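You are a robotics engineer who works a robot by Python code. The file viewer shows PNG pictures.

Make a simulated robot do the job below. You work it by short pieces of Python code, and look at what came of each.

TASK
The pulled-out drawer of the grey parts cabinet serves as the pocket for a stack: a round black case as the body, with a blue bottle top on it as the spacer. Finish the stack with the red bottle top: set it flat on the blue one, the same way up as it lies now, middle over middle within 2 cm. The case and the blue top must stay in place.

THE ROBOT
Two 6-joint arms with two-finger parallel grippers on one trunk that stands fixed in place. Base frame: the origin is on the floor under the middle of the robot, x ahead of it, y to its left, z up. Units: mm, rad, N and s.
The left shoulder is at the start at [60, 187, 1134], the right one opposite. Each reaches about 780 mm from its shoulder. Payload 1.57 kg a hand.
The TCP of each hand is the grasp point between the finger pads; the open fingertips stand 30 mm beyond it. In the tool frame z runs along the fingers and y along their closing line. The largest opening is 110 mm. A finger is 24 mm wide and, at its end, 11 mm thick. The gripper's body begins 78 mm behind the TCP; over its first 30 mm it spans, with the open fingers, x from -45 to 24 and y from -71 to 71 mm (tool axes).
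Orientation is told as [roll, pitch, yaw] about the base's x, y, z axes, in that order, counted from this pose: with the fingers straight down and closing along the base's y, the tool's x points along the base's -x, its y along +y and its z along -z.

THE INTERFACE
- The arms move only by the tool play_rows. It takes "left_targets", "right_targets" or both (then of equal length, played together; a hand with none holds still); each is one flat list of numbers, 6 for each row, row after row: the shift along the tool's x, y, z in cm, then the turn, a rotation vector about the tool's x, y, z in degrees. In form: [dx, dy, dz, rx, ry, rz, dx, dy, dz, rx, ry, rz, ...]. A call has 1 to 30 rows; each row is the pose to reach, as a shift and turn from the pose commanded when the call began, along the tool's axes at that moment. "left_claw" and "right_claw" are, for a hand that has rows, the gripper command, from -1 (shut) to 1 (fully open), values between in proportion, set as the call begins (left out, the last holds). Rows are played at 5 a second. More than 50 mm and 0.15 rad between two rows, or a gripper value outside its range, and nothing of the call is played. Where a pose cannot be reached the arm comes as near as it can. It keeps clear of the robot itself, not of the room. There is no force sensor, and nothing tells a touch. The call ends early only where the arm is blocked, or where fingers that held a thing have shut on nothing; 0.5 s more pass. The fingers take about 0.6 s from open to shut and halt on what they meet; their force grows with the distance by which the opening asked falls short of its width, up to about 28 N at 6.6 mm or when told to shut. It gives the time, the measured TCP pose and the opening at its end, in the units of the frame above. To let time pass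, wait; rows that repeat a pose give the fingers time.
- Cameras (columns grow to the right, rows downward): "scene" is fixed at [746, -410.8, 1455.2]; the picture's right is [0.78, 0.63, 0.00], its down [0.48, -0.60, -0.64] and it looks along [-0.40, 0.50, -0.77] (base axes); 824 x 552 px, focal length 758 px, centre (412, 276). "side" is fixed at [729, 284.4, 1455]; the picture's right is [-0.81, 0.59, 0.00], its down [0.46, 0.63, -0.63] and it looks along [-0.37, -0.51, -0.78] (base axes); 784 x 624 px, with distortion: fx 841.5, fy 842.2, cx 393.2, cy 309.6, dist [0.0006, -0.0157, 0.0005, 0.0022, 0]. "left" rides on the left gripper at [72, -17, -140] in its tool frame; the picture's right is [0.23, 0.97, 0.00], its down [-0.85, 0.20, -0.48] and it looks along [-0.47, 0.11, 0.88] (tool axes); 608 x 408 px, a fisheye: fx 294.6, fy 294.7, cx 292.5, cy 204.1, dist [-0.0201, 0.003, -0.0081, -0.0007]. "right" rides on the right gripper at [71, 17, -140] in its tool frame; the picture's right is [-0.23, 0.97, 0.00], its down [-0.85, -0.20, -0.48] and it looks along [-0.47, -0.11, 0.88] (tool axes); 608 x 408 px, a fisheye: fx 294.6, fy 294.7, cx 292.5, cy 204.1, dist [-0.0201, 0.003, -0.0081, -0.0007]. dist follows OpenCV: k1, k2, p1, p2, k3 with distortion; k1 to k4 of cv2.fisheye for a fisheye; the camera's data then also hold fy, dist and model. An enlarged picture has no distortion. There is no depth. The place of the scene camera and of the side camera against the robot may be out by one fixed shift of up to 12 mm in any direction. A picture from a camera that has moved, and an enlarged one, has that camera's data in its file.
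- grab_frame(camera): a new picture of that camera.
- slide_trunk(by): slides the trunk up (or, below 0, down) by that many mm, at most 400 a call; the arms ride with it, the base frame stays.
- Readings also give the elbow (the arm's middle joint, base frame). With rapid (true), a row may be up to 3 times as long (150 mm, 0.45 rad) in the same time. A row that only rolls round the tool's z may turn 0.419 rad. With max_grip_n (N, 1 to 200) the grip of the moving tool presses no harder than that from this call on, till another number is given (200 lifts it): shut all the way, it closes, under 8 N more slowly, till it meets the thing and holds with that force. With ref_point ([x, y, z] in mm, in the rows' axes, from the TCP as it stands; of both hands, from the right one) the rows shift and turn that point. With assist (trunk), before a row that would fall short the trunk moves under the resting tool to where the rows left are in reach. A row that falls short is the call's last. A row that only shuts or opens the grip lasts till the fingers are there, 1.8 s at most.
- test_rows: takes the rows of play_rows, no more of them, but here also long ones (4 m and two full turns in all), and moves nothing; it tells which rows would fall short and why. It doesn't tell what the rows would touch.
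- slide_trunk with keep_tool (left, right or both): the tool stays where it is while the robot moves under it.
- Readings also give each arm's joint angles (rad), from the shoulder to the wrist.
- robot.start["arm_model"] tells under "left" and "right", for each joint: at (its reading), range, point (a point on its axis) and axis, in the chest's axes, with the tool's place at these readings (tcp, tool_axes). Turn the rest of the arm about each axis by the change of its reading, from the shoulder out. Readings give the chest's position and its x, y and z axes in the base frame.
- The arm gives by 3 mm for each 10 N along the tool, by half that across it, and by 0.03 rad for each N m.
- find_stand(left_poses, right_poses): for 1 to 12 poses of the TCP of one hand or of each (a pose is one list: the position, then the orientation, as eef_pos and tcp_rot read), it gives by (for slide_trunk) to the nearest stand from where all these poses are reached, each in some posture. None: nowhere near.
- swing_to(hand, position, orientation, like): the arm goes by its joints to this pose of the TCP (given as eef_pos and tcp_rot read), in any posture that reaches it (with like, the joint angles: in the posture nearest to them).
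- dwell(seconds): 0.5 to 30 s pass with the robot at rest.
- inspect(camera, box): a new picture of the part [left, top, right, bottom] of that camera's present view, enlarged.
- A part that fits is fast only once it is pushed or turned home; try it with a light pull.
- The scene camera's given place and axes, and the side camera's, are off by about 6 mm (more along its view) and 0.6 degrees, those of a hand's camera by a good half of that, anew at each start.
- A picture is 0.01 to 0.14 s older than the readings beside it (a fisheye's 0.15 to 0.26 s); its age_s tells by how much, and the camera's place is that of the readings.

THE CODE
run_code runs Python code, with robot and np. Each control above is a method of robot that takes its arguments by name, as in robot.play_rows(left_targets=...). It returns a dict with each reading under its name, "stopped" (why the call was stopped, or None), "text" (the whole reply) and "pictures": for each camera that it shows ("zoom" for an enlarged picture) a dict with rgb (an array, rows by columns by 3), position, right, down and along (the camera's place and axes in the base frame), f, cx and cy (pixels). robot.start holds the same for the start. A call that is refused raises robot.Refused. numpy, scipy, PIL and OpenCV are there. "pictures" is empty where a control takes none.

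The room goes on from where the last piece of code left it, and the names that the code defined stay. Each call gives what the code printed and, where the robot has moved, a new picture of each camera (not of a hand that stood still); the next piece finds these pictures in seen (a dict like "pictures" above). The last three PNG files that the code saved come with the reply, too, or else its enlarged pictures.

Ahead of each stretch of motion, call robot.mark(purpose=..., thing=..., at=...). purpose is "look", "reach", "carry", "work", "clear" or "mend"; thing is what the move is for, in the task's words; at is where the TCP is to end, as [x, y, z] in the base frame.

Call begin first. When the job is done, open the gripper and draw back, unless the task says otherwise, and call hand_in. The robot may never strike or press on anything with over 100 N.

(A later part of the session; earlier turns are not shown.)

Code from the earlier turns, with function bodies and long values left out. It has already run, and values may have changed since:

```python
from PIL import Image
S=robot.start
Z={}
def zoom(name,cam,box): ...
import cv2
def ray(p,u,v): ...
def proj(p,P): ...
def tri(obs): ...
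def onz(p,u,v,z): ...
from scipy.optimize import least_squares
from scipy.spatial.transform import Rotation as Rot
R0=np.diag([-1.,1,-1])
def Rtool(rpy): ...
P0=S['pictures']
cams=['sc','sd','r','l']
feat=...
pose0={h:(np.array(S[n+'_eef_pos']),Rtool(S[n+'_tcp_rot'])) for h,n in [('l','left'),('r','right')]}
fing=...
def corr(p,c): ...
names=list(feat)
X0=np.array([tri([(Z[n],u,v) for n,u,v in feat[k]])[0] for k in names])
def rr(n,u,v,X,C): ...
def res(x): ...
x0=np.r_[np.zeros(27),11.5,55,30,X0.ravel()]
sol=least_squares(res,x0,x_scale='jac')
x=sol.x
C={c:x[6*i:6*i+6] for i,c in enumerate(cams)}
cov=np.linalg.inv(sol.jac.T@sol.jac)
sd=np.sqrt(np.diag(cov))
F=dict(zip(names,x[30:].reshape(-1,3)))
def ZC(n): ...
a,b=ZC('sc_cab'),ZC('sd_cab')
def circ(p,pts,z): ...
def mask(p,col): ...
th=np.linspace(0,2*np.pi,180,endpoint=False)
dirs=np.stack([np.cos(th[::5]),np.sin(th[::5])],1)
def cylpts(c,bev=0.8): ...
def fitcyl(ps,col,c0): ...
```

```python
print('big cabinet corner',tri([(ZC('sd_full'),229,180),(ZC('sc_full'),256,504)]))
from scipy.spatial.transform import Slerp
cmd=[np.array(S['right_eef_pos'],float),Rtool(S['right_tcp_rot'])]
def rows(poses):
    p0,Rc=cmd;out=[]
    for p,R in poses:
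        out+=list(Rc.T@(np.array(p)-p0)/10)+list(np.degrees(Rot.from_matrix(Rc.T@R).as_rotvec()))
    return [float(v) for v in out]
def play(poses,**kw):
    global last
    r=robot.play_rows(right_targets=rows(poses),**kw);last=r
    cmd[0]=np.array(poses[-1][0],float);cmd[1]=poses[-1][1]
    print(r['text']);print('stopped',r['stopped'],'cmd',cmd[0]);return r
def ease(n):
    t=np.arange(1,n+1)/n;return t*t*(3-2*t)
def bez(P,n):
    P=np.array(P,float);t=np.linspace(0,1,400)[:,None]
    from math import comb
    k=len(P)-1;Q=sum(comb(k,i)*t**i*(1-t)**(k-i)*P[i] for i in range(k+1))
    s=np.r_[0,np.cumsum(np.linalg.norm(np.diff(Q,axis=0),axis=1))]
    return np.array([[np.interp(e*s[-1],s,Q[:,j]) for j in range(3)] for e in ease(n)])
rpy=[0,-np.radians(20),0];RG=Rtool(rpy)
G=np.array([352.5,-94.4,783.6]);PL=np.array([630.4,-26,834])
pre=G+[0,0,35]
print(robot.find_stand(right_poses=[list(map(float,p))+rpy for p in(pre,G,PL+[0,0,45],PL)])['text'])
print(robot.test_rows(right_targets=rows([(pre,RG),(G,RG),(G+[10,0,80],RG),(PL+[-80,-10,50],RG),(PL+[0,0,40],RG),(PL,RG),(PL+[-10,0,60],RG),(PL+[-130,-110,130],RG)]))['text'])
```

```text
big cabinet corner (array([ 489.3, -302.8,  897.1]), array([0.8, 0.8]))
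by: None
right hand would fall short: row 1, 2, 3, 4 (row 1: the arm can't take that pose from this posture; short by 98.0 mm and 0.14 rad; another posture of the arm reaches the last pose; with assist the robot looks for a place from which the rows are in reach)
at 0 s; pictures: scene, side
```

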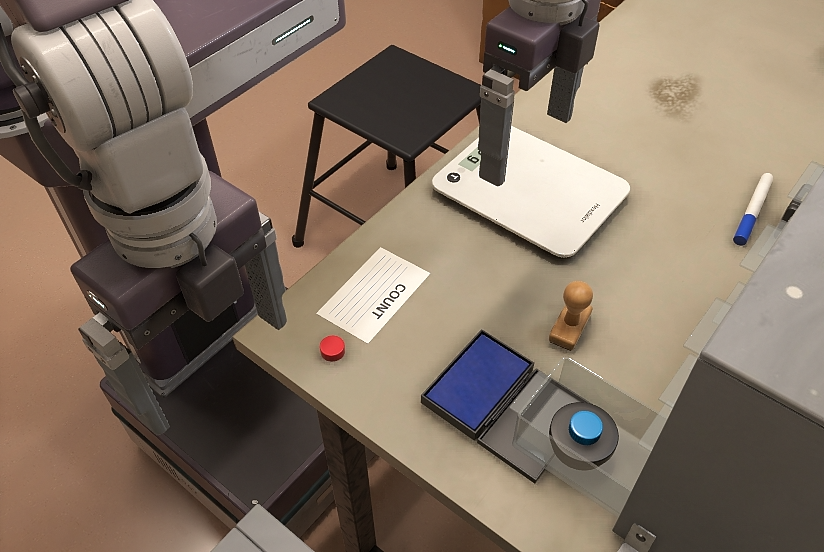

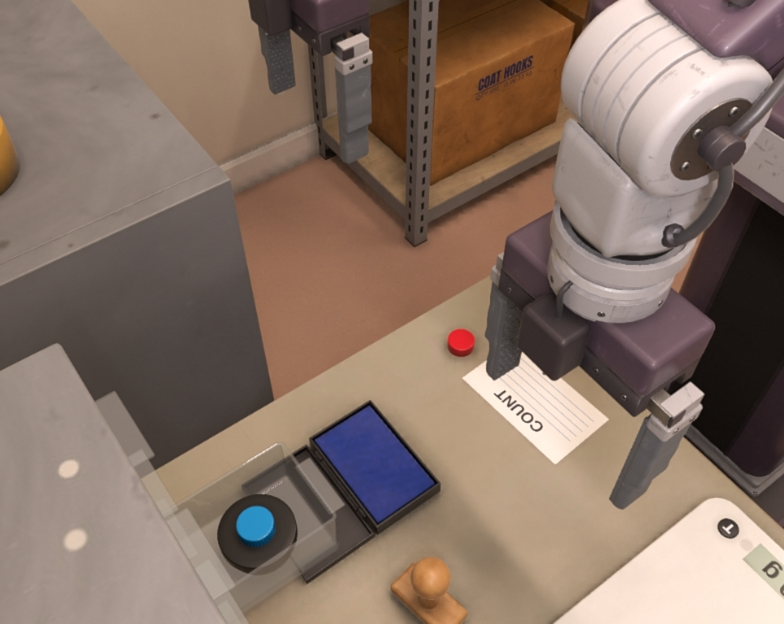

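```python
np.set_printoptions(precision=2,suppress=True,linewidth=150)
def fk(q,hand='right',dz=0,full=False):
    M=S['arm_model'][hand];R=np.eye(3);t=np.zeros(3);pts=[]
    for i in range(7):
        p=np.array(M['point'][i]);pts.append(R@p+t)
        if i==2:continue
        Ri=Rot.from_rotvec(np.array(M['axis'][i])*(q[i]-M['at'][i])).as_matrix()
        t=t+R@(p-Ri@p);R=R@Ri
    Cc=np.array(S['chest axes']).T;c=np.array(S['chest position'])+[0,0,dz]
    out=(c+Cc@(R@np.array(M['tcp'])+t),Cc@R@np.array(M['tool_axes']).T)
    return out+([c+Cc@p for p in pts],) if full else out
def ik(p,R,q0,hand='right',dz=0):
    idx=[0,1,3,4,5,6]
    def f(x):
        q=np.zeros(7);q[idx]=x;a,b=fk(q,hand,dz);return np.r_[a-p,200*Rot.from_matrix(b@R.T).as_rotvec()]
    rg=np.array(S['arm_model'][hand]['range'])[idx]
    s=least_squares(f,np.clip(np.array(q0)[idx],rg[:,0]+1e-3,rg[:,1]-1e-3),bounds=(rg[:,0],rg[:,1]));q=np.zeros(7);q[idx]=s.x;return q,np.linalg.norm(s.fun)
q0=S['right_joint angles']
for tilt in(0,10,15,20):
  for yaw in(0,17):
    R=Rtool([0,-np.radians(tilt),np.radians(yaw)])
    g=np.array([358.5,-94.4,754])-30*R[:,2];pl=np.array([636.4,-26,804])-30*R[:,2]
    for dz in(0,-100,-180):
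        print(tilt,yaw,dz,*ik(g,R,q0,dz=dz),*ik(pl,R,q0,dz=dz))
    print('   ',robot.test_rows(right_targets=rows([(g+[0,0,40],R),(g,R),(g+[0,0,80],R),(pl+[0,0,40],R),(pl,R)]))['text'])
    print('   ',robot.find_stand(right_poses=[list(map(float,p))+[0,-np.radians(tilt),np.radians(yaw)] for p in(g,)])['text'],robot.find_stand(right_poses=[list(map(float,p))+[0,-np.radians(tilt),np.radians(yaw)] for p in(pl,)])['text'])
```

```text
0 0 0 [-0.3   0.95  0.    2.08 -0.    0.11  0.3 ] 3.2029203184734976e-13 [-0.27  1.56  0.    0.25 -0.    1.18  0.27] 39.24166001689525
0 0 -100 [-0.3   0.61  0.    2.16 -0.    0.37  0.3 ] 2.632534274785778e-13 [-0.27  1.38  0.    0.25 -0.    1.36  0.27] 38.08375518027911
0 0 -180 [-0.3   0.38  0.    2.12 -0.    0.64  0.3 ] 4.147476127121479e-13 [-0.27  1.24  0.    0.25 -0.    1.47  0.27] 45.197448267751774
    right hand would fall short: row 4, 5 (row 4: the arm is stretched; short by 56.0 mm and 0.0 rad; no clear posture reaches the last pose from here; it does with the tool turned by [0.367, -0.367, 0.0] rad about the base axes; with assist the robot looks for a place from which the rows are in reach)
    by: 0.0 by: None
0 17 0 [-0.3   0.95  0.    2.08 -0.    0.11  0.  ] 1.2692101519848094e-13 [-0.27  1.56  0.    0.25 -0.    1.18 -0.02] 39.254650388490724
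0 17 -100 [-0.3   0.61  0.    2.16 -0.    0.37  0.  ] 1.4292732031632386e-13 [-0.27  1.38  0.    0.25 -0.    1.36 -0.02] 38.09690859581276
0 17 -180 [-0.3   0.38  0.    2.12 -0.    0.64  0.  ] 5.060508295098139e-13 [-0.27  1.24  0.    0.25 -0.    1.47 -0.02] 45.21061396296385
    right hand would fall short: row 4, 5 (row 4: the arm is stretched; short by 56.0 mm and 0.0 rad; no clear posture reaches the last pose from here; it does with the tool turned by [0.157, -0.506, 0.0] rad about the base axes; with assist the robot looks for a place from which the rows are in reach)
    by: 0.0 by: None
10 0 0 [-0.35  0.94  0.    2.26  0.26 -0.23  0.09] 2.347507611704191e-13 [-0.3   1.57  0.    0.25 -0.06  1.12  0.31] 10.644165842135369
10 0 -100 [-0.35  0.55  0.    2.36 -0.74  0.09  1.08] 2.670641862689523e-13 [-0.3   1.39  0.    0.25 -0.05  1.3   0.3 ] 9.064367082535584
10 0 -180 [-0.35  0.28  0.    2.32 -0.16  0.39  0.5 ] 1.0689410480721042e-12 [-0.3   1.24  0.    0.25 -0.05  1.42  0.3 ] 16.127180939448955
    right hand would fall short: row 1, 2, 3, 4, 5 (row 1: the arm can't take that pose from this posture; short by 48.0 mm and 0.035 rad; no clear posture reaches the last pose from here; it does with the tool turned by [0.0, -0.262, 0.0] rad about the base axes; with assist the robot looks for a place from which the rows are in reach)
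    by: 0.0 by: None
10 17 0 [-0.3   0.94  0.    2.27  0.   -0.24  0.  ] 1.76563869108047e-13 [-0.27  1.57  0.    0.25  0.    1.11 -0.03] 9.447933263503316
10 17 -100 [-0.3   0.55  0.    2.37 -0.02  0.05  0.02] 2.0276221468937257e-13 [-0.27  1.39  0.    0.25  0.    1.3  -0.03] 7.884228702984734
10 17 -180 [-0.3   0.27  0.    2.33 -0.    0.37  0.01] 2.5088460531828577e-13 [-0.27  1.24  0.    0.25  0.    1.42 -0.03] 14.97176503470867
    right hand would fall short: row 1, 4, 5 (row 1: the arm can't take that pose from this posture; short by 39.0 mm and 0.052 rad; no clear posture reaches the last pose from here; it does with the tool turned by [0.07, -0.244, 0.0] rad about the base axes; with assist the robot looks for a place from which the rows are in reach)
    by: 0.0 by: None
15 0 0 [-0.39  0.96  0.    2.34  0.25 -0.41  0.15] 1.9295103221583783e-11 [-0.31  1.45  0.    0.52 -0.1   0.92  0.36] 1.7561808751570855e-13
15 0 -100 [-0.39  0.55  0.    2.45  0.8  -0.14 -0.42] 1.2575402147033168e-11 [-0.31  1.23  0.    0.6  -0.09  1.07  0.34] 2.103939432558599e-11
15 0 -180 [-0.39  0.24  0.    2.42 -0.39  0.26  0.75] 1.7417642058396973e-13 [-0.31  1.25  0.    0.25 -0.08  1.39  0.31] 1.6440878634448823
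    right hand would fall short: row 1, 2, 3 (row 1: the arm can't take that pose from this posture; short by 80.0 mm and 0.087 rad; another posture of the arm reaches the last pose; with assist the robot looks for a place from which the rows are in reach)
    by: 0.0 by: None
15 17 0 [-0.3   0.96  0.    2.35  0.   -0.43  0.  ] 1.4465715666287956e-13 [-0.27  1.42  0.    0.59  0.01  0.87 -0.03] 3.5378080675227303e-12
15 17 -100 [-0.3   0.54  0.    2.46  0.01 -0.13 -0.01] 4.808221280510241e-13 [-0.27  1.2   0.    0.66  0.01  1.02 -0.03] 1.8281663747386487e-13
15 17 -180 [-0.3   0.23  0.    2.43 -0.01  0.22  0.01] 4.7068002153013604e-11 [-0.27  1.22  0.    0.31  0.01  1.36 -0.03] 1.8442374595472497e-13
    right hand would fall short: row 1, 2, 3, 4 (row 1: the arm can't take that pose from this posture; short by 78.0 mm and 0.14 rad; another posture of the arm reaches the last pose; with assist the robot looks for a place from which the rows are in reach)
    by: 0.0 by: None
20 0 0 [-0.42  1.    0.    2.4   0.25 -0.59  0.19] 3.72347270971733e-13 [-0.32  1.31  0.    0.87 -0.18  0.64  0.45] 2.098063195542978e-11
20 0 -100 [-0.42  0.56  0.    2.53  0.5  -0.3  -0.08] 5.545263252055353e-13 [-0.32  1.09  0.    0.92 -0.15  0.8   0.41] 5.998367198926614e-12
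20 0 -180 [-0.42  0.21  0.    2.51 -0.97  0.17  1.36] 2.0496032651687807e-13 [-0.32  0.99  0.    0.8  -0.13  1.02  0.37] 1.3869480654586597e-13
    right hand would fall short: row 1, 2, 3, 4 (row 1: the arm can't take that pose from this posture; short by 98.0 mm and 0.14 rad; another posture of the arm reaches the last pose; with assist the robot looks for a place from which the rows are in reach)
    by: 0.0 by: -100.0
20 17 0 [-0.3   1.    0.    2.43  0.   -0.63  0.  ] 2.593526768205052e-12 [-0.27  1.29  0.    0.91  0.02  0.59 -0.04] 1.2117844235043214e-12
20 17 -100 [-0.3   0.55  0.    2.56  0.01 -0.31 -0.  ] 3.285197180884368e-13 [-0.27  1.07  0.    0.97  0.01  0.76 -0.04] 5.961382866621842e-13
20 17 -180 [-0.3   0.2   0.    2.53 -0.03  0.06  0.04] 3.636882069075367e-11 [-0.27  0.97  0.    0.85  0.01  0.98 -0.03] 6.633852534895174e-14
    right hand would fall short: row 1, 2, 3, 4, 5 (row 1: the arm can't take that pose from this posture; short by 97.0 mm and 0.175 rad; another posture of the arm reaches the last pose; with assist the robot looks for a place from which the rows are in reach)
    by: 0.0 by: -100.0
at 0 s; pictures: scene, side
```

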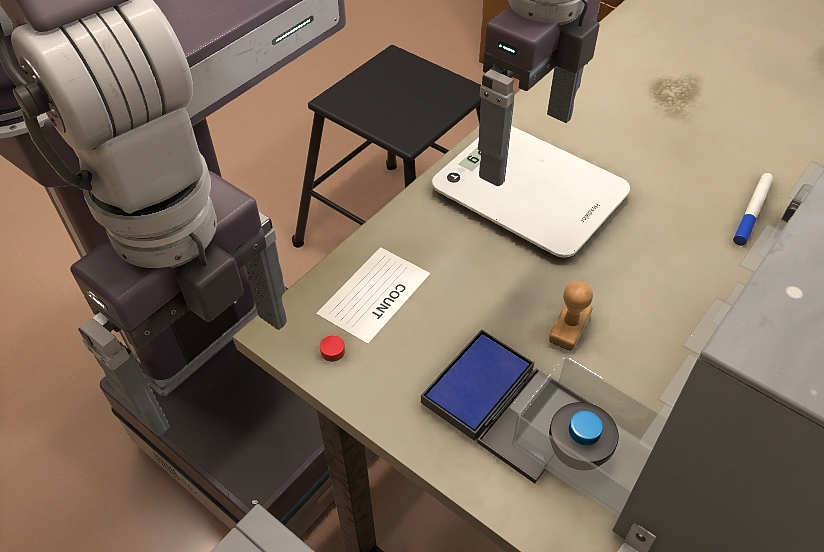

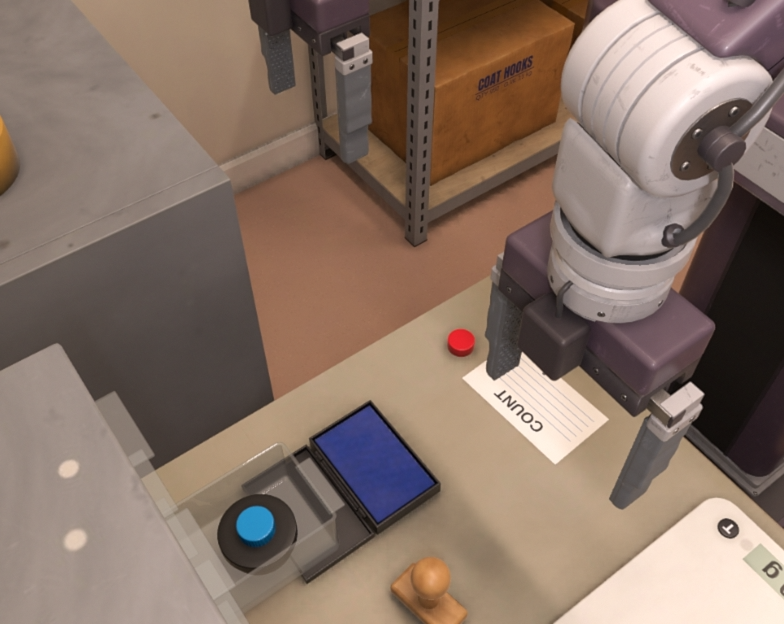

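```python
RED=np.array([358.5,-94.4,749.4]);BLUE=np.array([636.4,-26,799.7])
def Rg(tilt,yaw):return Rtool([0,-np.radians(tilt),np.radians(yaw)])
def tcp_for(base,tilt,yaw,clear=1.8,back=7):
    R=Rg(tilt,yaw);a=np.radians(yaw)
    return np.array(base)+[-back*np.cos(a),-back*np.sin(a),clear]-R@np.array([12,0,30]),R
def show(poses,q):
    for p,R in poses:
        q,e=ik(p,R,q);print(p.round(0),q,round(e,1))
    return q
for tilt,yaw in[(20,17.2),(22,17.2),(22,60),(22,75),(22,90)]:
    g,R=tcp_for(RED,tilt,yaw);pre=g+[0,0,35]
    qs=np.array(S['arm_model']['right']['at'])
    qg,e=ik(pre,R,[-.3,.9,0,2.4,0,-.5,0] if yaw<30 else [0,.8,0,2.2,1.3,.4,-2.5])
    poses=[fk(qs+(qg-qs)*t) for t in ease(14)]+[(g,R)]
    print(tilt,yaw,qg,round(e,1),robot.test_rows(right_targets=rows(poses))['text'])
for tilt in(20,22,24,26):
  for yaw in(0,8,15):
    pl,R=tcp_for(BLUE,tilt,yaw)
    print(tilt,yaw,ik(pl,R,q0)[0],robot.find_stand(right_poses=[list(map(float,p))+[0,-np.radians(tilt),np.radians(yaw)] for p in(pl,pl+[0,0,35])])['text'],robot.test_rows(right_targets=rows([(pl+[0,0,35],R),(pl,R)]))['text'])
```

```text
20 17.2 [-0.3   0.84  0.    2.47  0.   -0.52  0.  ] 0.0 every row is in reach
22 17.2 [-0.3   0.86  0.    2.5   0.   -0.6   0.  ] 0.0 every row is in reach
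22 60 [-0.02  0.84  0.    2.3   1.98  0.37 -3.  ] 12.5 right hand would fall short: row 15 (row 15: joint 6 at its end (1 is at the shoulder); short by 35.0 mm and 0.052 rad; another posture of the arm reaches the last pose; with assist the robot looks for a place from which the rows are in reach)
22 75 [ 0.01  0.86  0.    2.25  1.69  0.37 -3.  ] 4.2 right hand would fall short: row 15 (row 15: joint 6 at its end (1 is at the shoulder); short by 32.0 mm and 0.017 rad; another posture of the arm reaches the last pose; with assist the robot looks for a place from which the rows are in reach)
22 90 [ 0.02  0.88  0.    2.16  1.31  0.4  -2.88] 0.0 every row is in reach
20 0 [-0.32  1.33  0.    0.82 -0.17  0.67  0.44] by: None every row is in reach
20 8 [-0.3   1.31  0.    0.86 -0.09  0.63  0.22] by: None every row is in reach
20 15 [-0.27  1.31  0.    0.87 -0.01  0.62  0.02] by: -100.0 every row is in reach
22 0 [-0.32  1.29  0.    0.92 -0.22  0.58  0.49] by: 0.0 every row is in reach
22 8 [-0.3   1.27  0.    0.95 -0.12  0.54  0.25] by: 0.0 every row is in reach
22 15 [-0.27  1.27  0.    0.96 -0.01  0.52  0.02] by: 0.0 every row is in reach
24 0 [-0.33  1.26  0.    1.   -0.28  0.5   0.55] by: 0.0 every row is in reach
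24 8 [-0.3   1.25  0.    1.04 -0.15  0.45  0.28] by: 0.0 every row is in reach
24 15 [-0.27  1.24  0.    1.05 -0.01  0.44  0.02] by: 0.0 every row is in reach
26 0 [-0.34  1.24  0.    1.07 -0.36  0.42  0.63] by: 0.0 every row is in reach
26 8 [-0.3   1.22  0.    1.11 -0.2   0.37  0.34] by: 0.0 every row is in reach
26 15 [-0.28  1.22  0.    1.12 -0.02  0.35  0.03] by: 0.0 every row is in reach
at 0 s; pictures: scene, side
```

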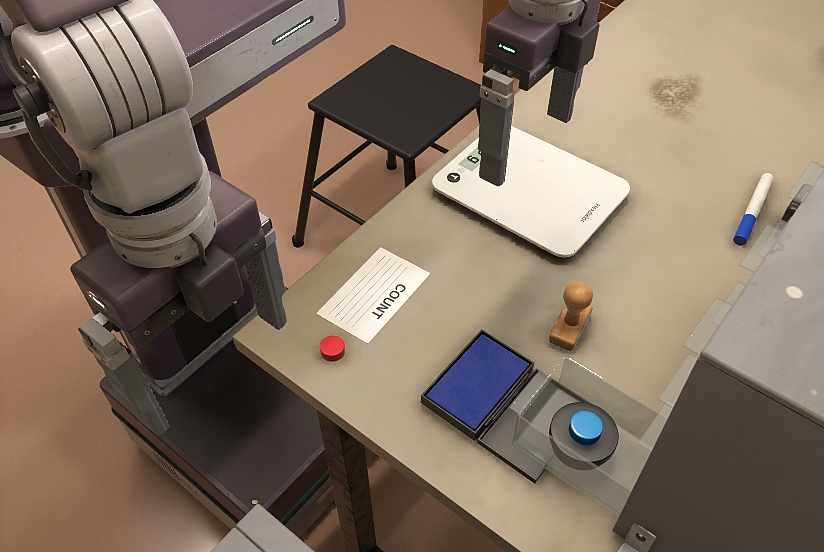

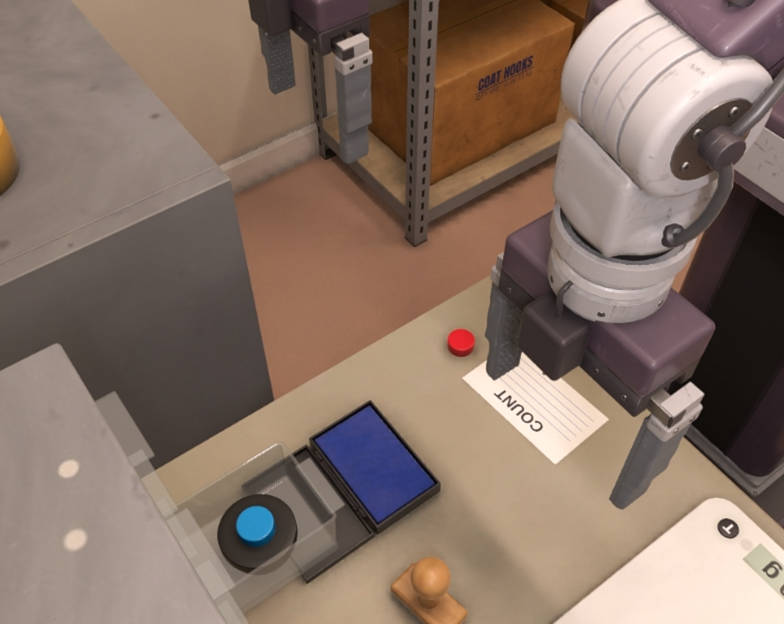

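```python
TILT=21
g,RGr=tcp_for(RED,TILT,17.2);pre=g+[0,0,30]
qs=ik(cmd[0],cmd[1],q0)[0]
qg,e=ik(pre,RGr,[-.3,.9,0,2.4,0,-.5,0])
app=[fk(qs+(qg-qs)*t) for t in ease(11)]
sh=fk(qs,full=True)[2][0]
def az(p):return np.degrees(np.arctan2(p[1]-sh[1],p[0]-sh[0]))
cp=bez([RED,RED+[5,0,110],BLUE+[-130,-32,70],BLUE+[0,0,90],BLUE+[0,0,22]],15)
car=[tcp_for(p,TILT,az(p)) for p in cp]
allp=app+[(g,RGr)]+car+[tcp_for(BLUE,TILT,az(BLUE))]
show(allp,qs);print(cp)
pp=[tuple(cmd)]+app
print([ (round(np.linalg.norm(a[0]-b[0])),round(Rot.from_matrix(a[1].T@b[1]).magnitude(),2)) for a,b in zip(pp,pp[1:])])
t=robot.test_rows(right_targets=rows(allp))['text'];print(t)
if 'every row' in t:
    robot.mark(purpose='reach',thing='red bottle top',at=[float(v) for v in g])
    play(app,right_claw=-0.1)
```

```text
[ 414. -254.  985.] [ 0.18  0.45  0.    1.88 -0.    0.8  -0.19] 0.0
[ 418. -243.  967.] [ 0.15  0.48  0.    1.92 -0.    0.71 -0.18] 0.0
[ 421. -226.  942.] [ 0.1   0.52  0.    1.98 -0.    0.58 -0.16] 0.0
[ 421. -204.  914.] [ 0.05  0.57  0.    2.05 -0.    0.41 -0.14] 0.0
[ 416. -181.  886.] [-0.02  0.63  0.    2.13 -0.    0.23 -0.11] 0.0
[ 407. -157.  861.] [-0.09  0.69  0.    2.22 -0.    0.03 -0.08] 0.0
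[ 393. -136.  841.] [-0.15  0.74  0.    2.3  -0.   -0.15 -0.06] 0.0
[ 379. -119.  827.] [-0.21  0.79  0.    2.37  0.   -0.32 -0.04] 0.0
[ 365. -107.  819.] [-0.26  0.83  0.    2.43  0.   -0.45 -0.02] 0.0
[356. -99. 815.] [-0.29  0.86  0.    2.47  0.   -0.54 -0.  ] 0.0
[352. -96. 814.] [-0.3   0.87  0.    2.48  0.   -0.58  0.  ] 0.0
[352. -96. 784.] [-0.3   1.    0.    2.43  0.   -0.65  0.  ] 0.0
[353. -96. 788.] [-0.3   0.98  0.    2.43 -0.   -0.64 -0.  ] 0.0
[354. -96. 801.] [-0.3   0.92  0.    2.45 -0.   -0.6  -0.  ] 0.0
[361. -95. 820.] [-0.3   0.84  0.    2.46 -0.   -0.52 -0.  ] 0.0
[375. -91. 841.] [-0.3   0.75  0.    2.43 -0.   -0.4  -0.  ] 0.0
[397. -86. 861.] [-0.29  0.69  0.    2.35 -0.   -0.26 -0.  ] 0.0
[426. -79. 876.] [-0.29  0.67  0.    2.23 -0.   -0.12 -0.  ] 0.0
[459. -70. 888.] [-0.28  0.68  0.    2.08 -0.    0.01 -0.  ] 0.0
[493. -62. 895.] [-0.28  0.73  0.    1.91 -0.    0.14 -0.  ] 0.0
[528. -53. 899.] [-0.28  0.79  0.    1.73 -0.    0.25 -0.  ] 0.0
[560. -45. 900.] [-0.28  0.88  0.    1.53 -0.    0.37 -0.  ] 0.0
[589. -38. 896.] [-0.27  0.98  0.    1.33 -0.    0.47 -0.  ] 0.0
[613. -32. 887.] [-0.27  1.08  0.    1.14 -0.    0.55 -0.  ] 0.0
[626. -29. 873.] [-0.27  1.17  0.    1.   -0.    0.6  -0.  ] 0.0
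[630. -28. 860.] [-0.27  1.22  0.    0.95 -0.    0.6  -0.  ] 0.0
[630. -28. 856.] [-0.27  1.23  0.    0.95 -0.    0.6  -0.  ] 0.0
[630. -28. 834.] [-0.27  1.29  0.    0.92 -0.    0.57 -0.  ] 0.0
[[358.81 -94.38 754.01]
 [360.75 -94.03 766.83]
 [367.16 -92.61 785.76]
 [381.26 -89.27 807.09]
 [403.77 -83.78 826.61]
 [432.63 -76.65 842.17]
 [465.27 -68.54 853.58]
 [499.57 -59.99 861.2 ]
 [533.81 -51.47 865.26]
 [566.4  -43.35 865.67]
 [595.62 -36.1  861.88]
 [619.01 -30.3  852.78]
 [632.54 -26.95 838.67]
 [636.16 -26.06 826.31]
 [636.4  -26.   821.7 ]]
[(8, 0.01), (21, 0.03), (30, 0.05), (36, 0.06), (37, 0.06), (36, 0.06), (32, 0.06), (26, 0.06), (20, 0.05), (13, 0.03), (5, 0.01)]
every row is in reach
t: 3.2
left_eef_pos: [455.2, 113.1, 991.3]
left_tcp_rot: [-0.001, 0.002, 0.0]
left_width: 109.8
left_joint angles: [-0.185, 0.559, 0.0, 1.653, 0.0, 0.93, 0.185]
left_elbow: [236.9, 153.5, 1360.4]
right_eef_pos: [351.1, -96.5, 814.1]
right_tcp_rot: [0.001, -0.365, 0.299]
right_width: 49.2
right_joint angles: [-0.305, 0.869, 0.0, 2.492, 0.003, -0.586, 0.003]
right_elbow: [290.1, -113.4, 1291.5]
right joints allow a turn about the tool's z of: [2.967, -2.967]
trunk travel left (down, up): [-662.0, 328.0]
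chest position: [1.8, -1.0, 1133.3]
chest axes: [[1.0, 0.0, -0.0014], [0.0, 1.0, -0.0001], [0.0014, 0.0001, 1.0]]
stopped None cmd [352.24 -96.34 813.51]
at 3 s; pictures: scene, right, side
```

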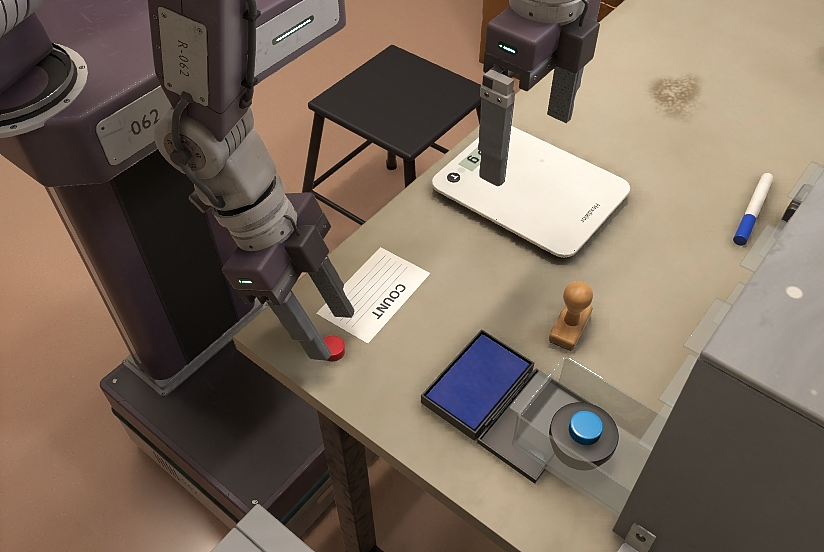

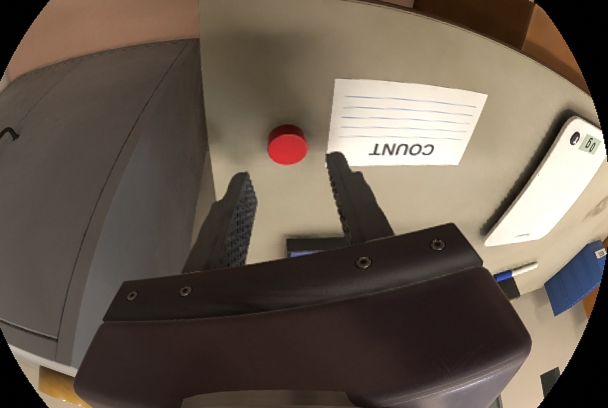

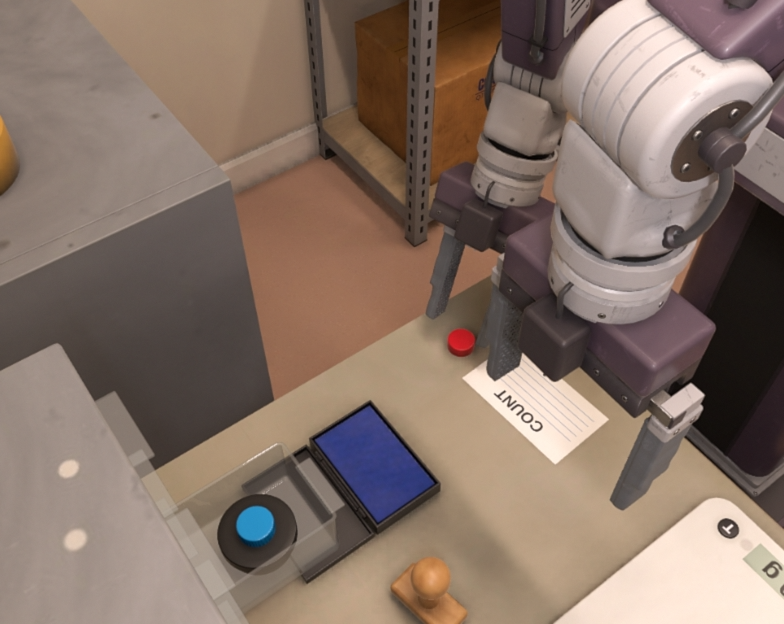

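```python
from PIL import ImageDraw
def meas(r=None):
    r=r or last;return np.array(r['right_eef_pos'],float),Rtool(r['right_tcp_rot'])
def zc(name,cam,box):
    p=robot.inspect(camera=cam,box=box)['pictures']['zoom'];Z[name]=p
    k={'scene':'sc','side':'sd','right':'r','left':'l'}[cam];c=C[k]
    if k=='r':
        D=meas()[1]@pose0['r'][1].T;c=np.r_[D@c[:3],D@c[3:]]
    return corr(p,c)
def overlay(name,p,pts):
    im=Image.fromarray(p['rgb']);d=ImageDraw.Draw(im)
    for u,v in proj(p,pts):d.ellipse([u-1.5,v-1.5,u+1.5,v+1.5],fill=(0,255,0))
    im.save(name+'.png')
def tips():
    t,R=meas();w=last['right_width']/2+0.4
    return np.array([t+R@np.array([sx*11.5,sy*w,30]) for sx in(1,-1) for sy in(1,-1)])
pts=np.vstack([tips(),cylpts([358.6,-94.4,761.1,13.8,12])[360::12],[F[k] for k in('c1','c2','c3','c4')]])
V={}
for n,cam,box in[('r_pre','right',[220,100,380,230]),('sc_pre','scene',[285,280,385,380]),('sd_pre','side',[410,280,500,365])]:
    V[n]=zc(n,cam,box);overlay(n,V[n],pts)
print(fitcyl([V['r_pre'],ZC('sd_red'),ZC('sc_red')],'red',[358,-94,760,14,12]))
```

```text
(array([358.87, -93.84, 760.56,  13.84,  11.88,   0.76,  -0.19,   0.05,  -0.76,  -0.73,  -0.  ]), np.float64(0.1522931540748086))
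at 3 s; pictures: r_pre.png, sc_pre.png, sd_pre.png
```

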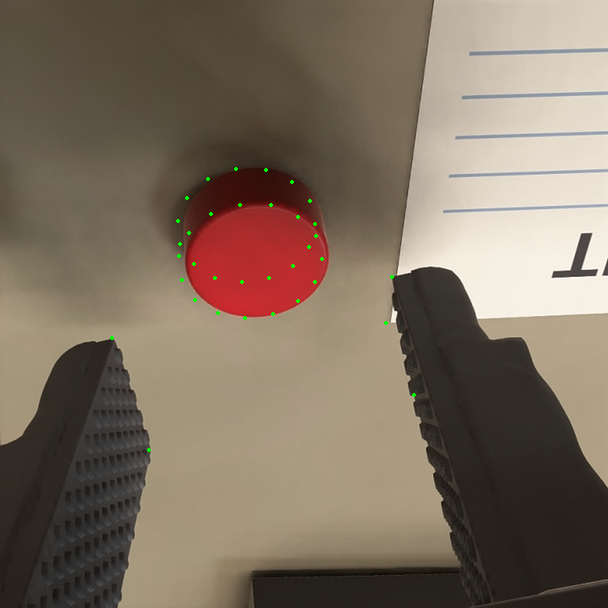

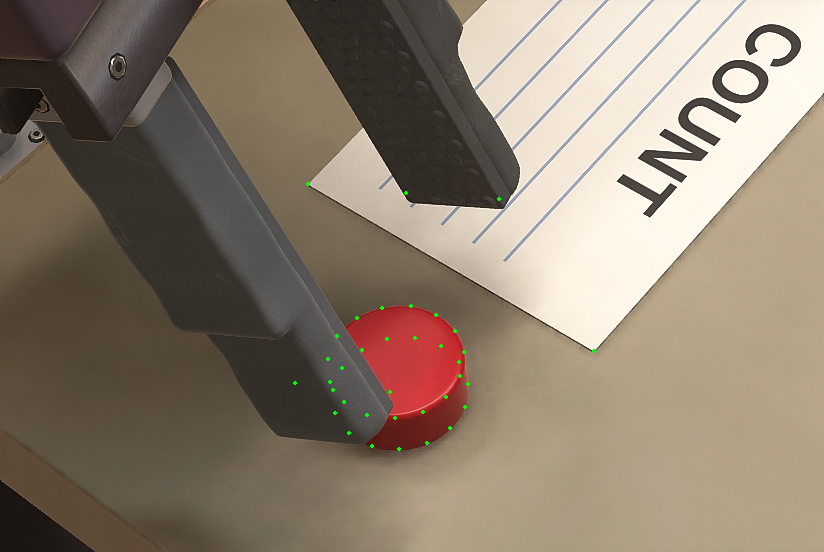

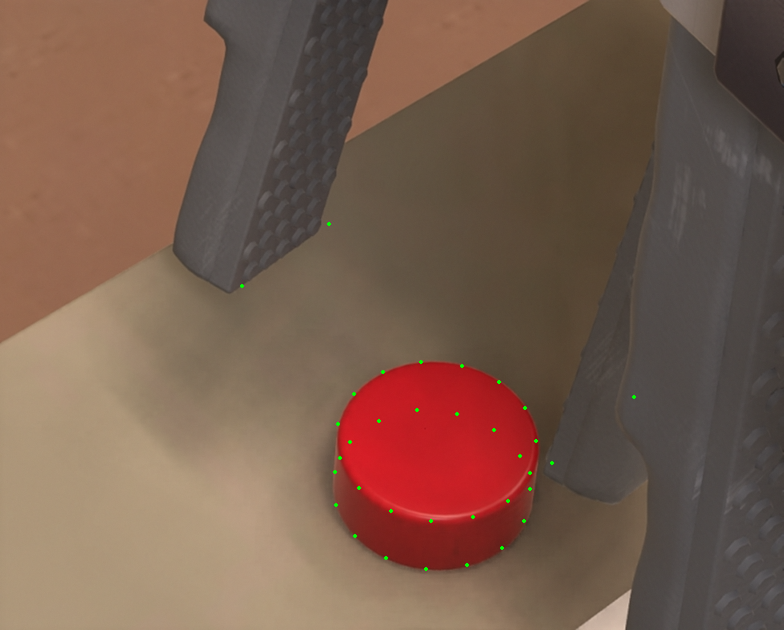

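```python
g2=g+[-0.3,1.2,0]
robot.mark(purpose='reach',thing='red bottle top',at=[float(v) for v in g2])
p0=cmd[0].copy()
r=play([(p0+(g2-p0)*t,RGr) for t in ease(4)])
if r['stopped'] is None:
    play([(g2,RGr)],right_claw=-1,max_grip_n=14)
for n,cam,box in[('r_g','right',[230,120,350,230]),('sc_g','scene',[285,295,375,385]),('sd_g','side',[420,300,500,380])]:
    V[n]=zc(n,cam,box);overlay(n,V[n],tips())
gm=meas()
```

```text
t: 4.3
left_eef_pos: [455.2, 113.0, 991.4]
left_tcp_rot: [-0.001, 0.002, 0.0]
left_width: 109.8
left_joint angles: [-0.185, 0.559, 0.0, 1.653, 0.0, 0.93, 0.185]
left_elbow: [236.9, 153.5, 1360.4]
right_eef_pos: [351.4, -93.8, 783.1]
right_tcp_rot: [-0.001, -0.365, 0.299]
right_width: 49.2
right_joint angles: [-0.316, 0.995, 0.0, 2.438, 0.009, -0.66, 0.009]
right_elbow: [303.5, -105.2, 1261.5]
right joints allow a turn about the tool's z of: [2.967, -2.967]
trunk travel left (down, up): [-662.0, 328.0]
chest position: [1.9, -1.0, 1133.3]
chest axes: [[1.0, 0.0, -0.0015], [0.0, 1.0, -0.0001], [0.0015, 0.0001, 1.0]]
stopped None cmd [351.94 -95.14 783.51]
t: 6.1
left_eef_pos: [455.0, 113.1, 991.4]
left_tcp_rot: [-0.001, 0.002, 0.0]
left_width: 109.8
left_joint angles: [-0.185, 0.56, 0.0, 1.653, 0.0, 0.93, 0.185]
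left_elbow: [236.9, 153.5, 1360.4]
right_eef_pos: [351.3, -93.9, 783.0]
right_tcp_rot: [0.005, -0.368, 0.299]
right_width: 27.4
right_joint angles: [-0.311, 0.997, 0.0, 2.44, 0.0, -0.665, 0.012]
right_elbow: [308.9, -106.5, 1261.0]
right joints allow a turn about the tool's z of: [2.967, -2.967]
trunk travel left (down, up): [-662.0, 328.0]
chest position: [1.5, -1.0, 1133.4]
chest axes: [[1.0, 0.0, -0.0011], [0.0, 1.0, -0.0001], [0.0011, 0.0001, 1.0]]
stopped None cmd [351.94 -95.14 783.51]
at 6 s; pictures: scene, right, side, r_g.png, sc_g.png, sd_g.png
```

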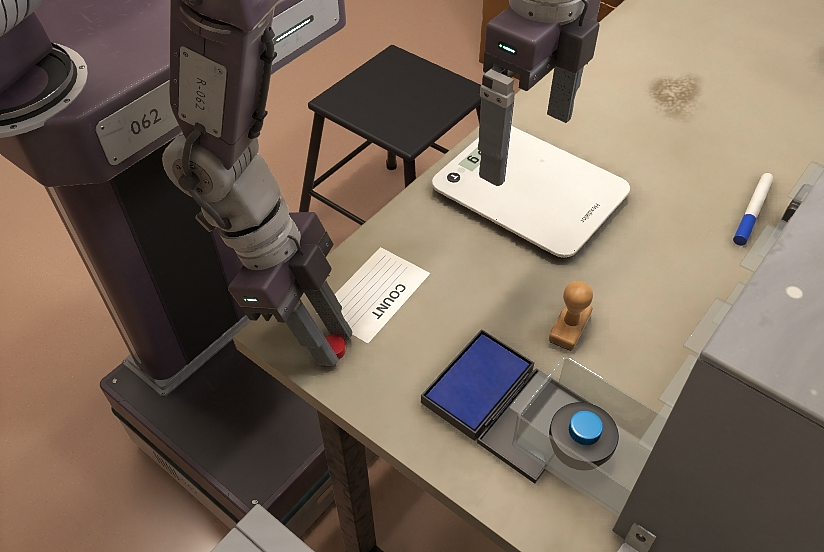

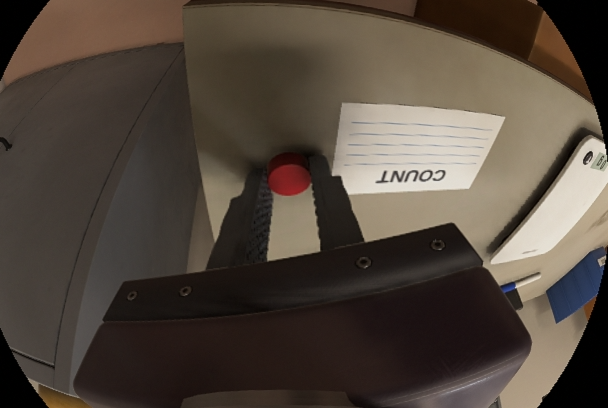

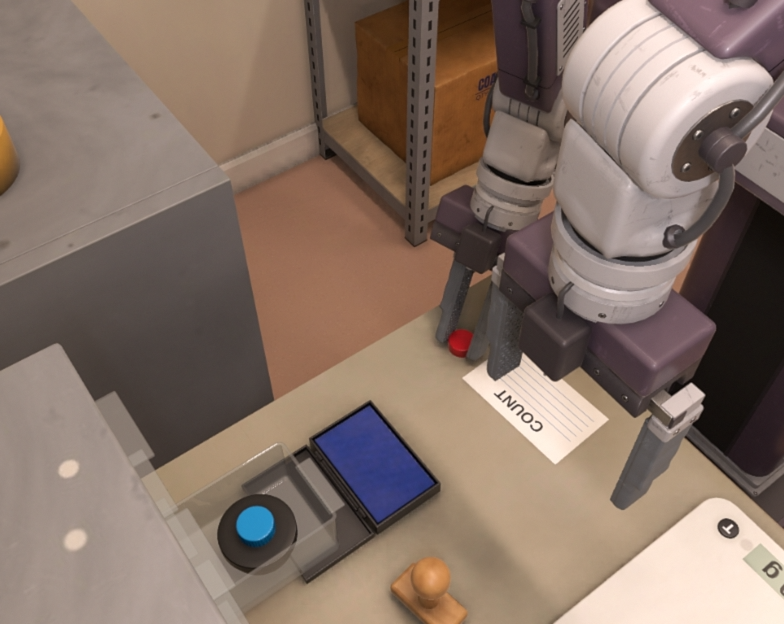

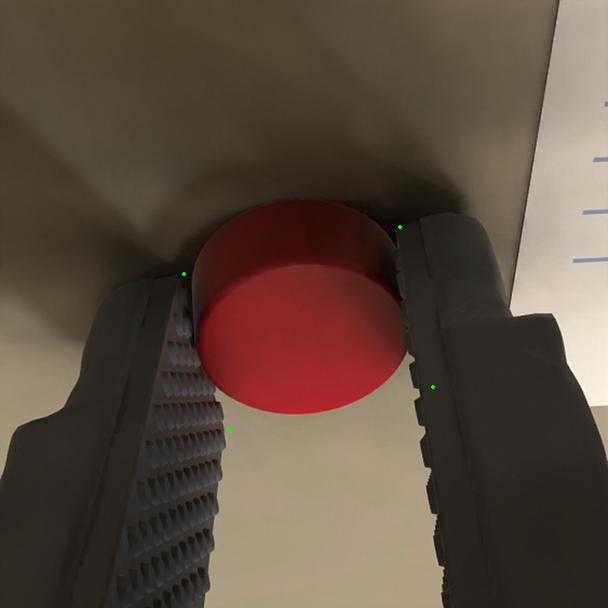

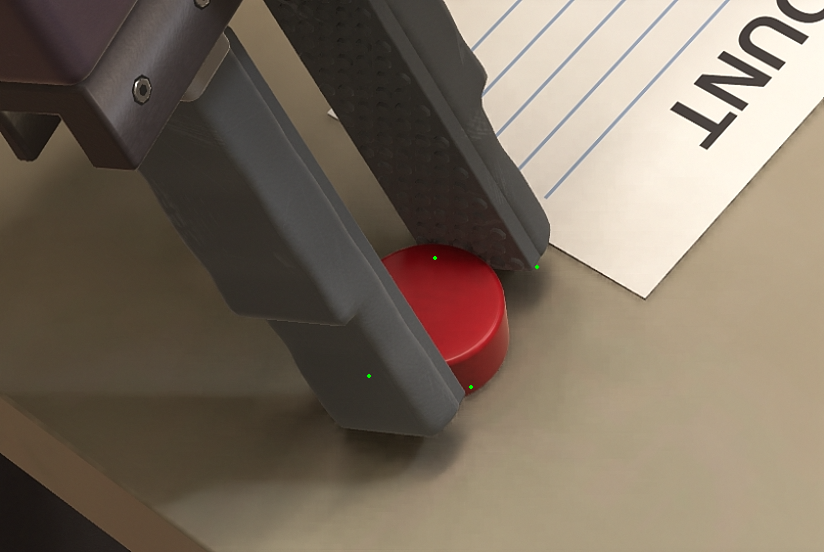

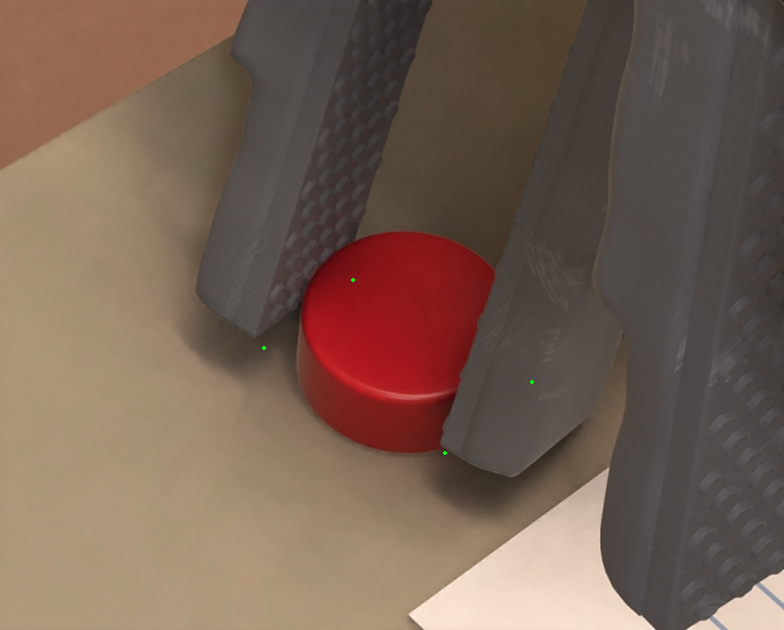

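```python
cp=bez([RED,RED+[5,0,110],BLUE+[-130,-32,70],BLUE+[0,0,85],BLUE+[0,0,16]],16)
car=[]
for i,p in enumerate(cp):
    s=np.clip((p[0]-520)/(BLUE[0]-520),0,1);s=s*s*(3-2*s)
    t_,R_=tcp_for(p,TILT,az(p)*(1-s)+6*s)
    car.append((t_+(g2-g)*(1-i/15),R_))
t=robot.test_rows(right_targets=rows(car+[tcp_for(BLUE,TILT,6)]))['text'];print(t)
if 'every row' in t:
    robot.mark(purpose='carry',thing='red bottle top',at=[float(v) for v in tcp_for(BLUE,TILT,6)[0]])
    play(car)
    capT=gm[1].T@(np.array([358.6,-94.4,761.1])-gm[0])
    t_,R_=meas();ct=t_+R_@capT;print('cap top predicted',ct)
    pts=np.vstack([tips(),cylpts([*ct,13.8,12])[360::12],cylpts([636.5,-26,799.9,15.6,12.5])[360::12]])
    for n,cam,box in[('r_p','right',[220,90,360,220]),('sc_p','scene',[535,370,635,465]),('sd_p','side',[200,460,310,565])]:
        V[n]=zc(n,cam,box);overlay(n,V[n],pts)
```

```text
every row is in reach
t: 9.7
left_eef_pos: [456.1, 113.6, 990.8]
left_tcp_rot: [-0.001, 0.002, 0.0]
left_width: 109.8
left_joint angles: [-0.187, 0.557, 0.0, 1.656, 0.0, 0.93, 0.185]
left_elbow: [233.5, 152.0, 1359.9]
right_eef_pos: [628.7, -25.0, 851.4]
right_tcp_rot: [-0.002, -0.37, 0.102]
right_width: 27.3
right_joint angles: [-0.311, 1.225, 0.0, 0.97, -0.138, 0.585, 0.311]
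right_elbow: [329.8, -99.4, 1198.7]
right joints allow a turn about the tool's z of: [2.618, -3.316]
trunk travel left (down, up): [-662.0, 328.0]
chest position: [2.3, 0.6, 1134.0]
chest axes: [[1.0, 0.0, -0.0021], [0.0, 1.0, -0.0003], [0.0021, 0.0003, 1.0]]
stopped None cmd [629.89 -26.68 849.81]
cap top predicted [635.81 -27.07 829.53]
at 10 s; pictures: scene, right, side, r_p.png, sc_p.png, sd_p.png
```

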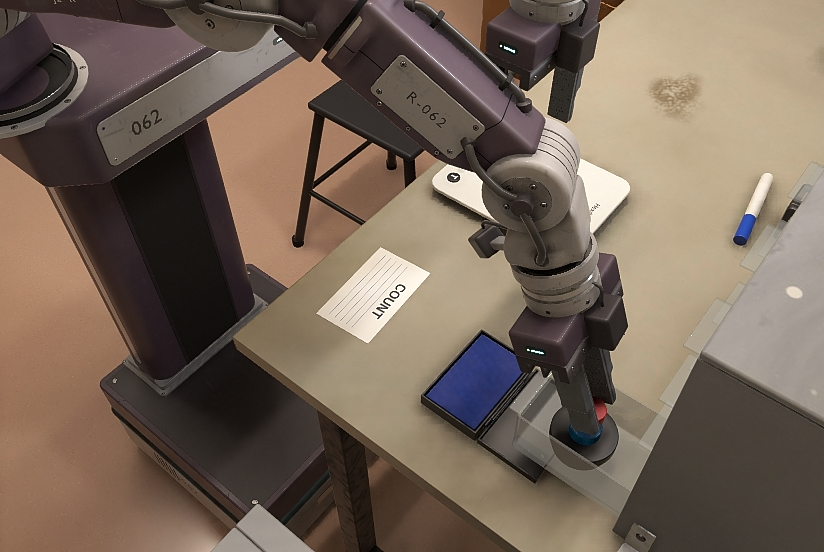

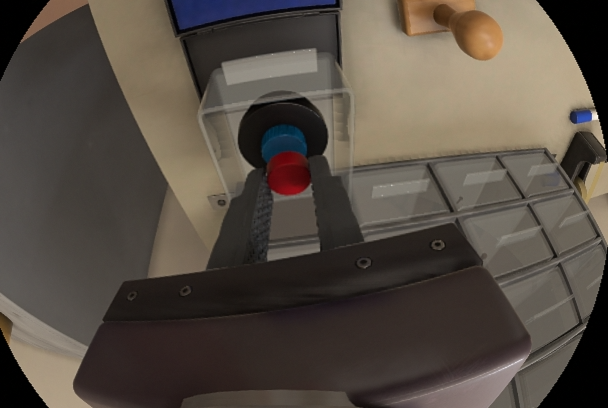

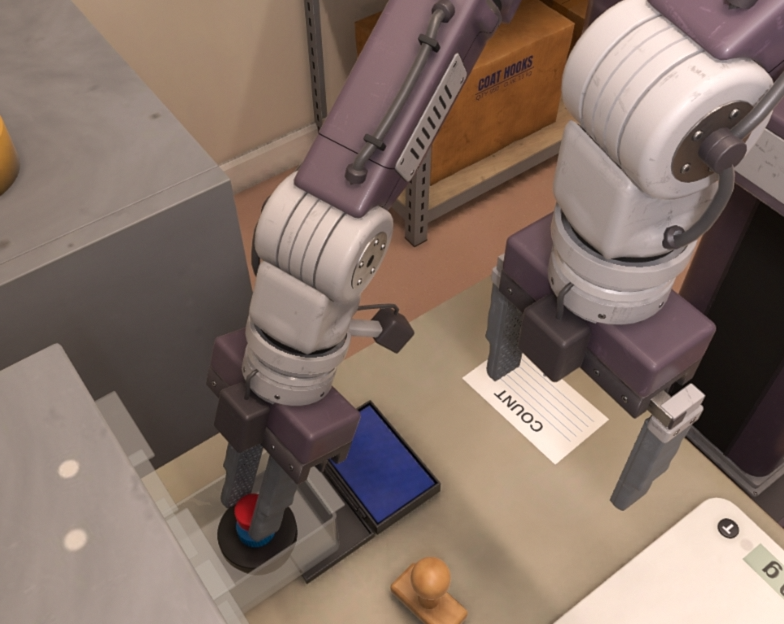

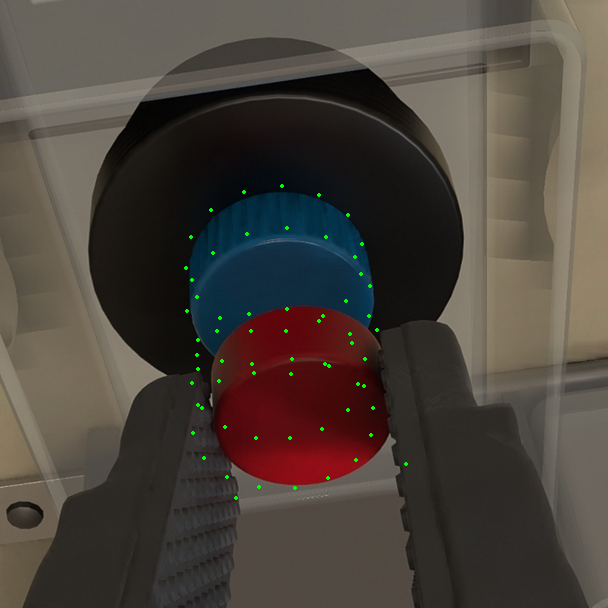

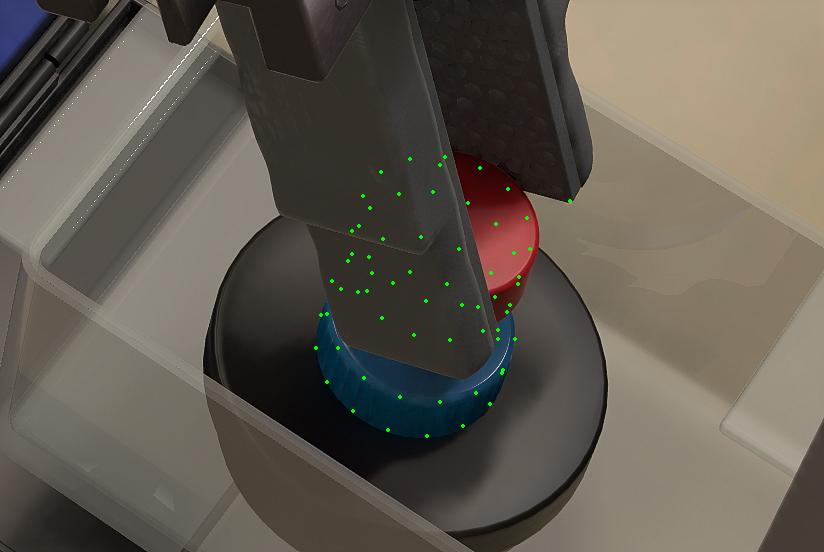

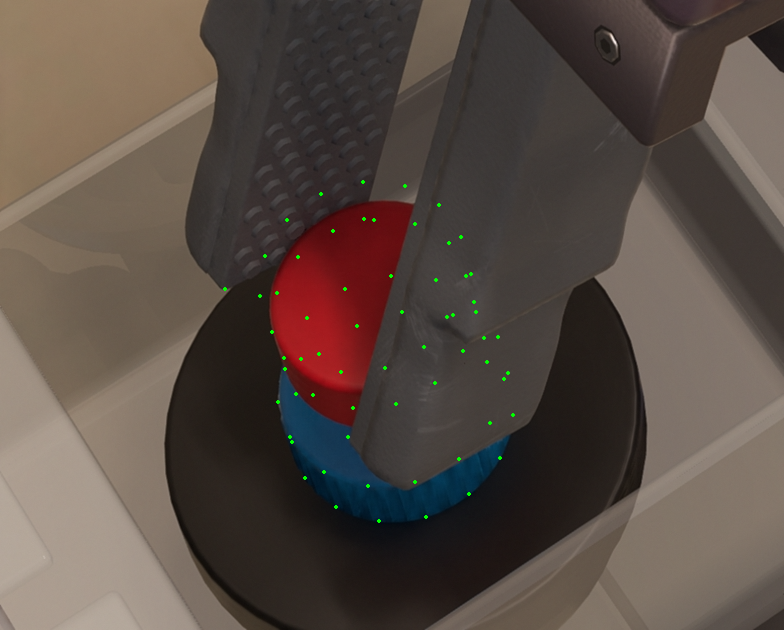

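```python
def fitpart(obs,col,c0,r,h):
    D=[];
    for p,angs in obs:
        d=np.c_[np.cos(np.radians(angs)),np.sin(np.radians(angs))];D.append((p,d,(mask(p,col)@d.T).max(0)))
    def f(c):
        return np.concatenate([((proj(p,cylpts([*c,r,h]))@d.T).max(0)-s)*np.linalg.norm(c-p['position'])/p['f'] for p,d,s in D])
    s=least_squares(f,c0,loss='soft_l1',f_scale=0.3);return s.x,np.abs(s.fun).max()
rc=fitpart([(V['sc_p'],np.arange(-80,21,10)),(V['sd_p'],np.arange(110,271,10))],'red',ct,13.8,12);print('red now',rc)
bc=fitpart([(V['sc_p'],np.arange(10,171,10)),(V['sd_p'],np.arange(30,171,10))],'blue',np.array([636.5,-26,800]),15.6,12.5);print('blue',bc)
print('red at start by the fixed cameras',fitcyl([ZC('sc_red'),ZC('sd_red')],'red',[358,-94,760,14,12]))
# in-hand check
def intool(p,pose):
    m=mask(p,'red');o=[pose[1].T@ray(p,*m[i])[1] for i in(m[:,1].argmin(),m[:,1].argmax())];return np.degrees([np.arctan2(v[0],v[2]) for v in o])
print(intool(V['r_g'],gm),intool(V['r_p'],meas()))
```

```text
red now (array([636.07, -24.74, 827.84]), np.float64(1.4906836526518787))
blue (array([636.57, -26.07, 799.26]), np.float64(0.2563765481392186))
red at start by the fixed cameras (array([358.4 , -94.38, 760.89,  13.85,  12.04,   0.  ,   0.04,   0.01,  -0.03]), np.float64(0.09117128808526276))
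[-17.77 -25.95] [-17.66 -25.84]
at 10 s; pictures: none, as the robot has not moved
```

```python
p0=cmd[0].copy();RP=cmd[1];pl=p0+[0.5,-1.2,-16.6]
robot.mark(purpose='carry',thing='red bottle top',at=[float(v) for v in pl])
play([(p0+(pl-p0)*t,RP) for t in(0.2,0.55,0.82,0.95,1)])
t_,R_=meas();ct=t_+R_@capT;print('cap top predicted',ct)
pts=np.vstack([cylpts([636.5,-26,811.7,13.8,12])[360::12],cylpts([636.5,-26,799.9,15.6,12.5])[540::12]])
for n,cam,box in[('r_q','right',[230,110,350,220]),('sc_q','scene',[550,385,630,460]),('sd_q','side',[215,480,295,560])]:
    V[n]=zc(n,cam,box);overlay(n,V[n],pts)
print(fitpart([(V['sc_q'],np.arange(-80,21,10)),(V['sd_q'],np.arange(110,271,10))],'red',ct,13.8,12))
print(fitpart([(V['sc_q'],np.arange(10,171,10)),(V['sd_q'],np.arange(50,171,10))],'blue',np.array([636.5,-26,800]),15.6,12.5))
print(intool(V['r_q'],meas()))
```

```text
t: 10.8
left_eef_pos: [456.0, 113.6, 990.8]
left_tcp_rot: [-0.001, 0.002, 0.0]
left_width: 109.8
left_joint angles: [-0.187, 0.557, 0.0, 1.656, 0.0, 0.929, 0.185]
left_elbow: [233.5, 152.0, 1359.9]
right_eef_pos: [630.0, -25.9, 836.6]
right_tcp_rot: [-0.003, -0.371, 0.102]
right_width: 27.3
right_joint angles: [-0.307, 1.272, 0.0, 0.939, -0.14, 0.569, 0.309]
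right_elbow: [330.1, -104.3, 1186.9]
right joints allow a turn about the tool's z of: [2.618, -3.316]
trunk travel left (down, up): [-662.0, 328.0]
chest position: [2.2, 0.6, 1134.0]
chest axes: [[1.0, 0.0, -0.002], [0.0, 1.0, -0.0003], [0.002, 0.0003, 1.0]]
stopped None cmd [630.39 -27.88 833.21]
cap top predicted [637.14 -28.   814.74]
(array([637.39, -25.89, 811.43]), np.float64(1.2599443508871024))
(array([638.66, -23.47, 809.69]), np.float64(18.495790379530725))
[-17.54 -25.87]
at 11 s; pictures: scene, right, side, r_q.png, sc_q.png, sd_q.png
```

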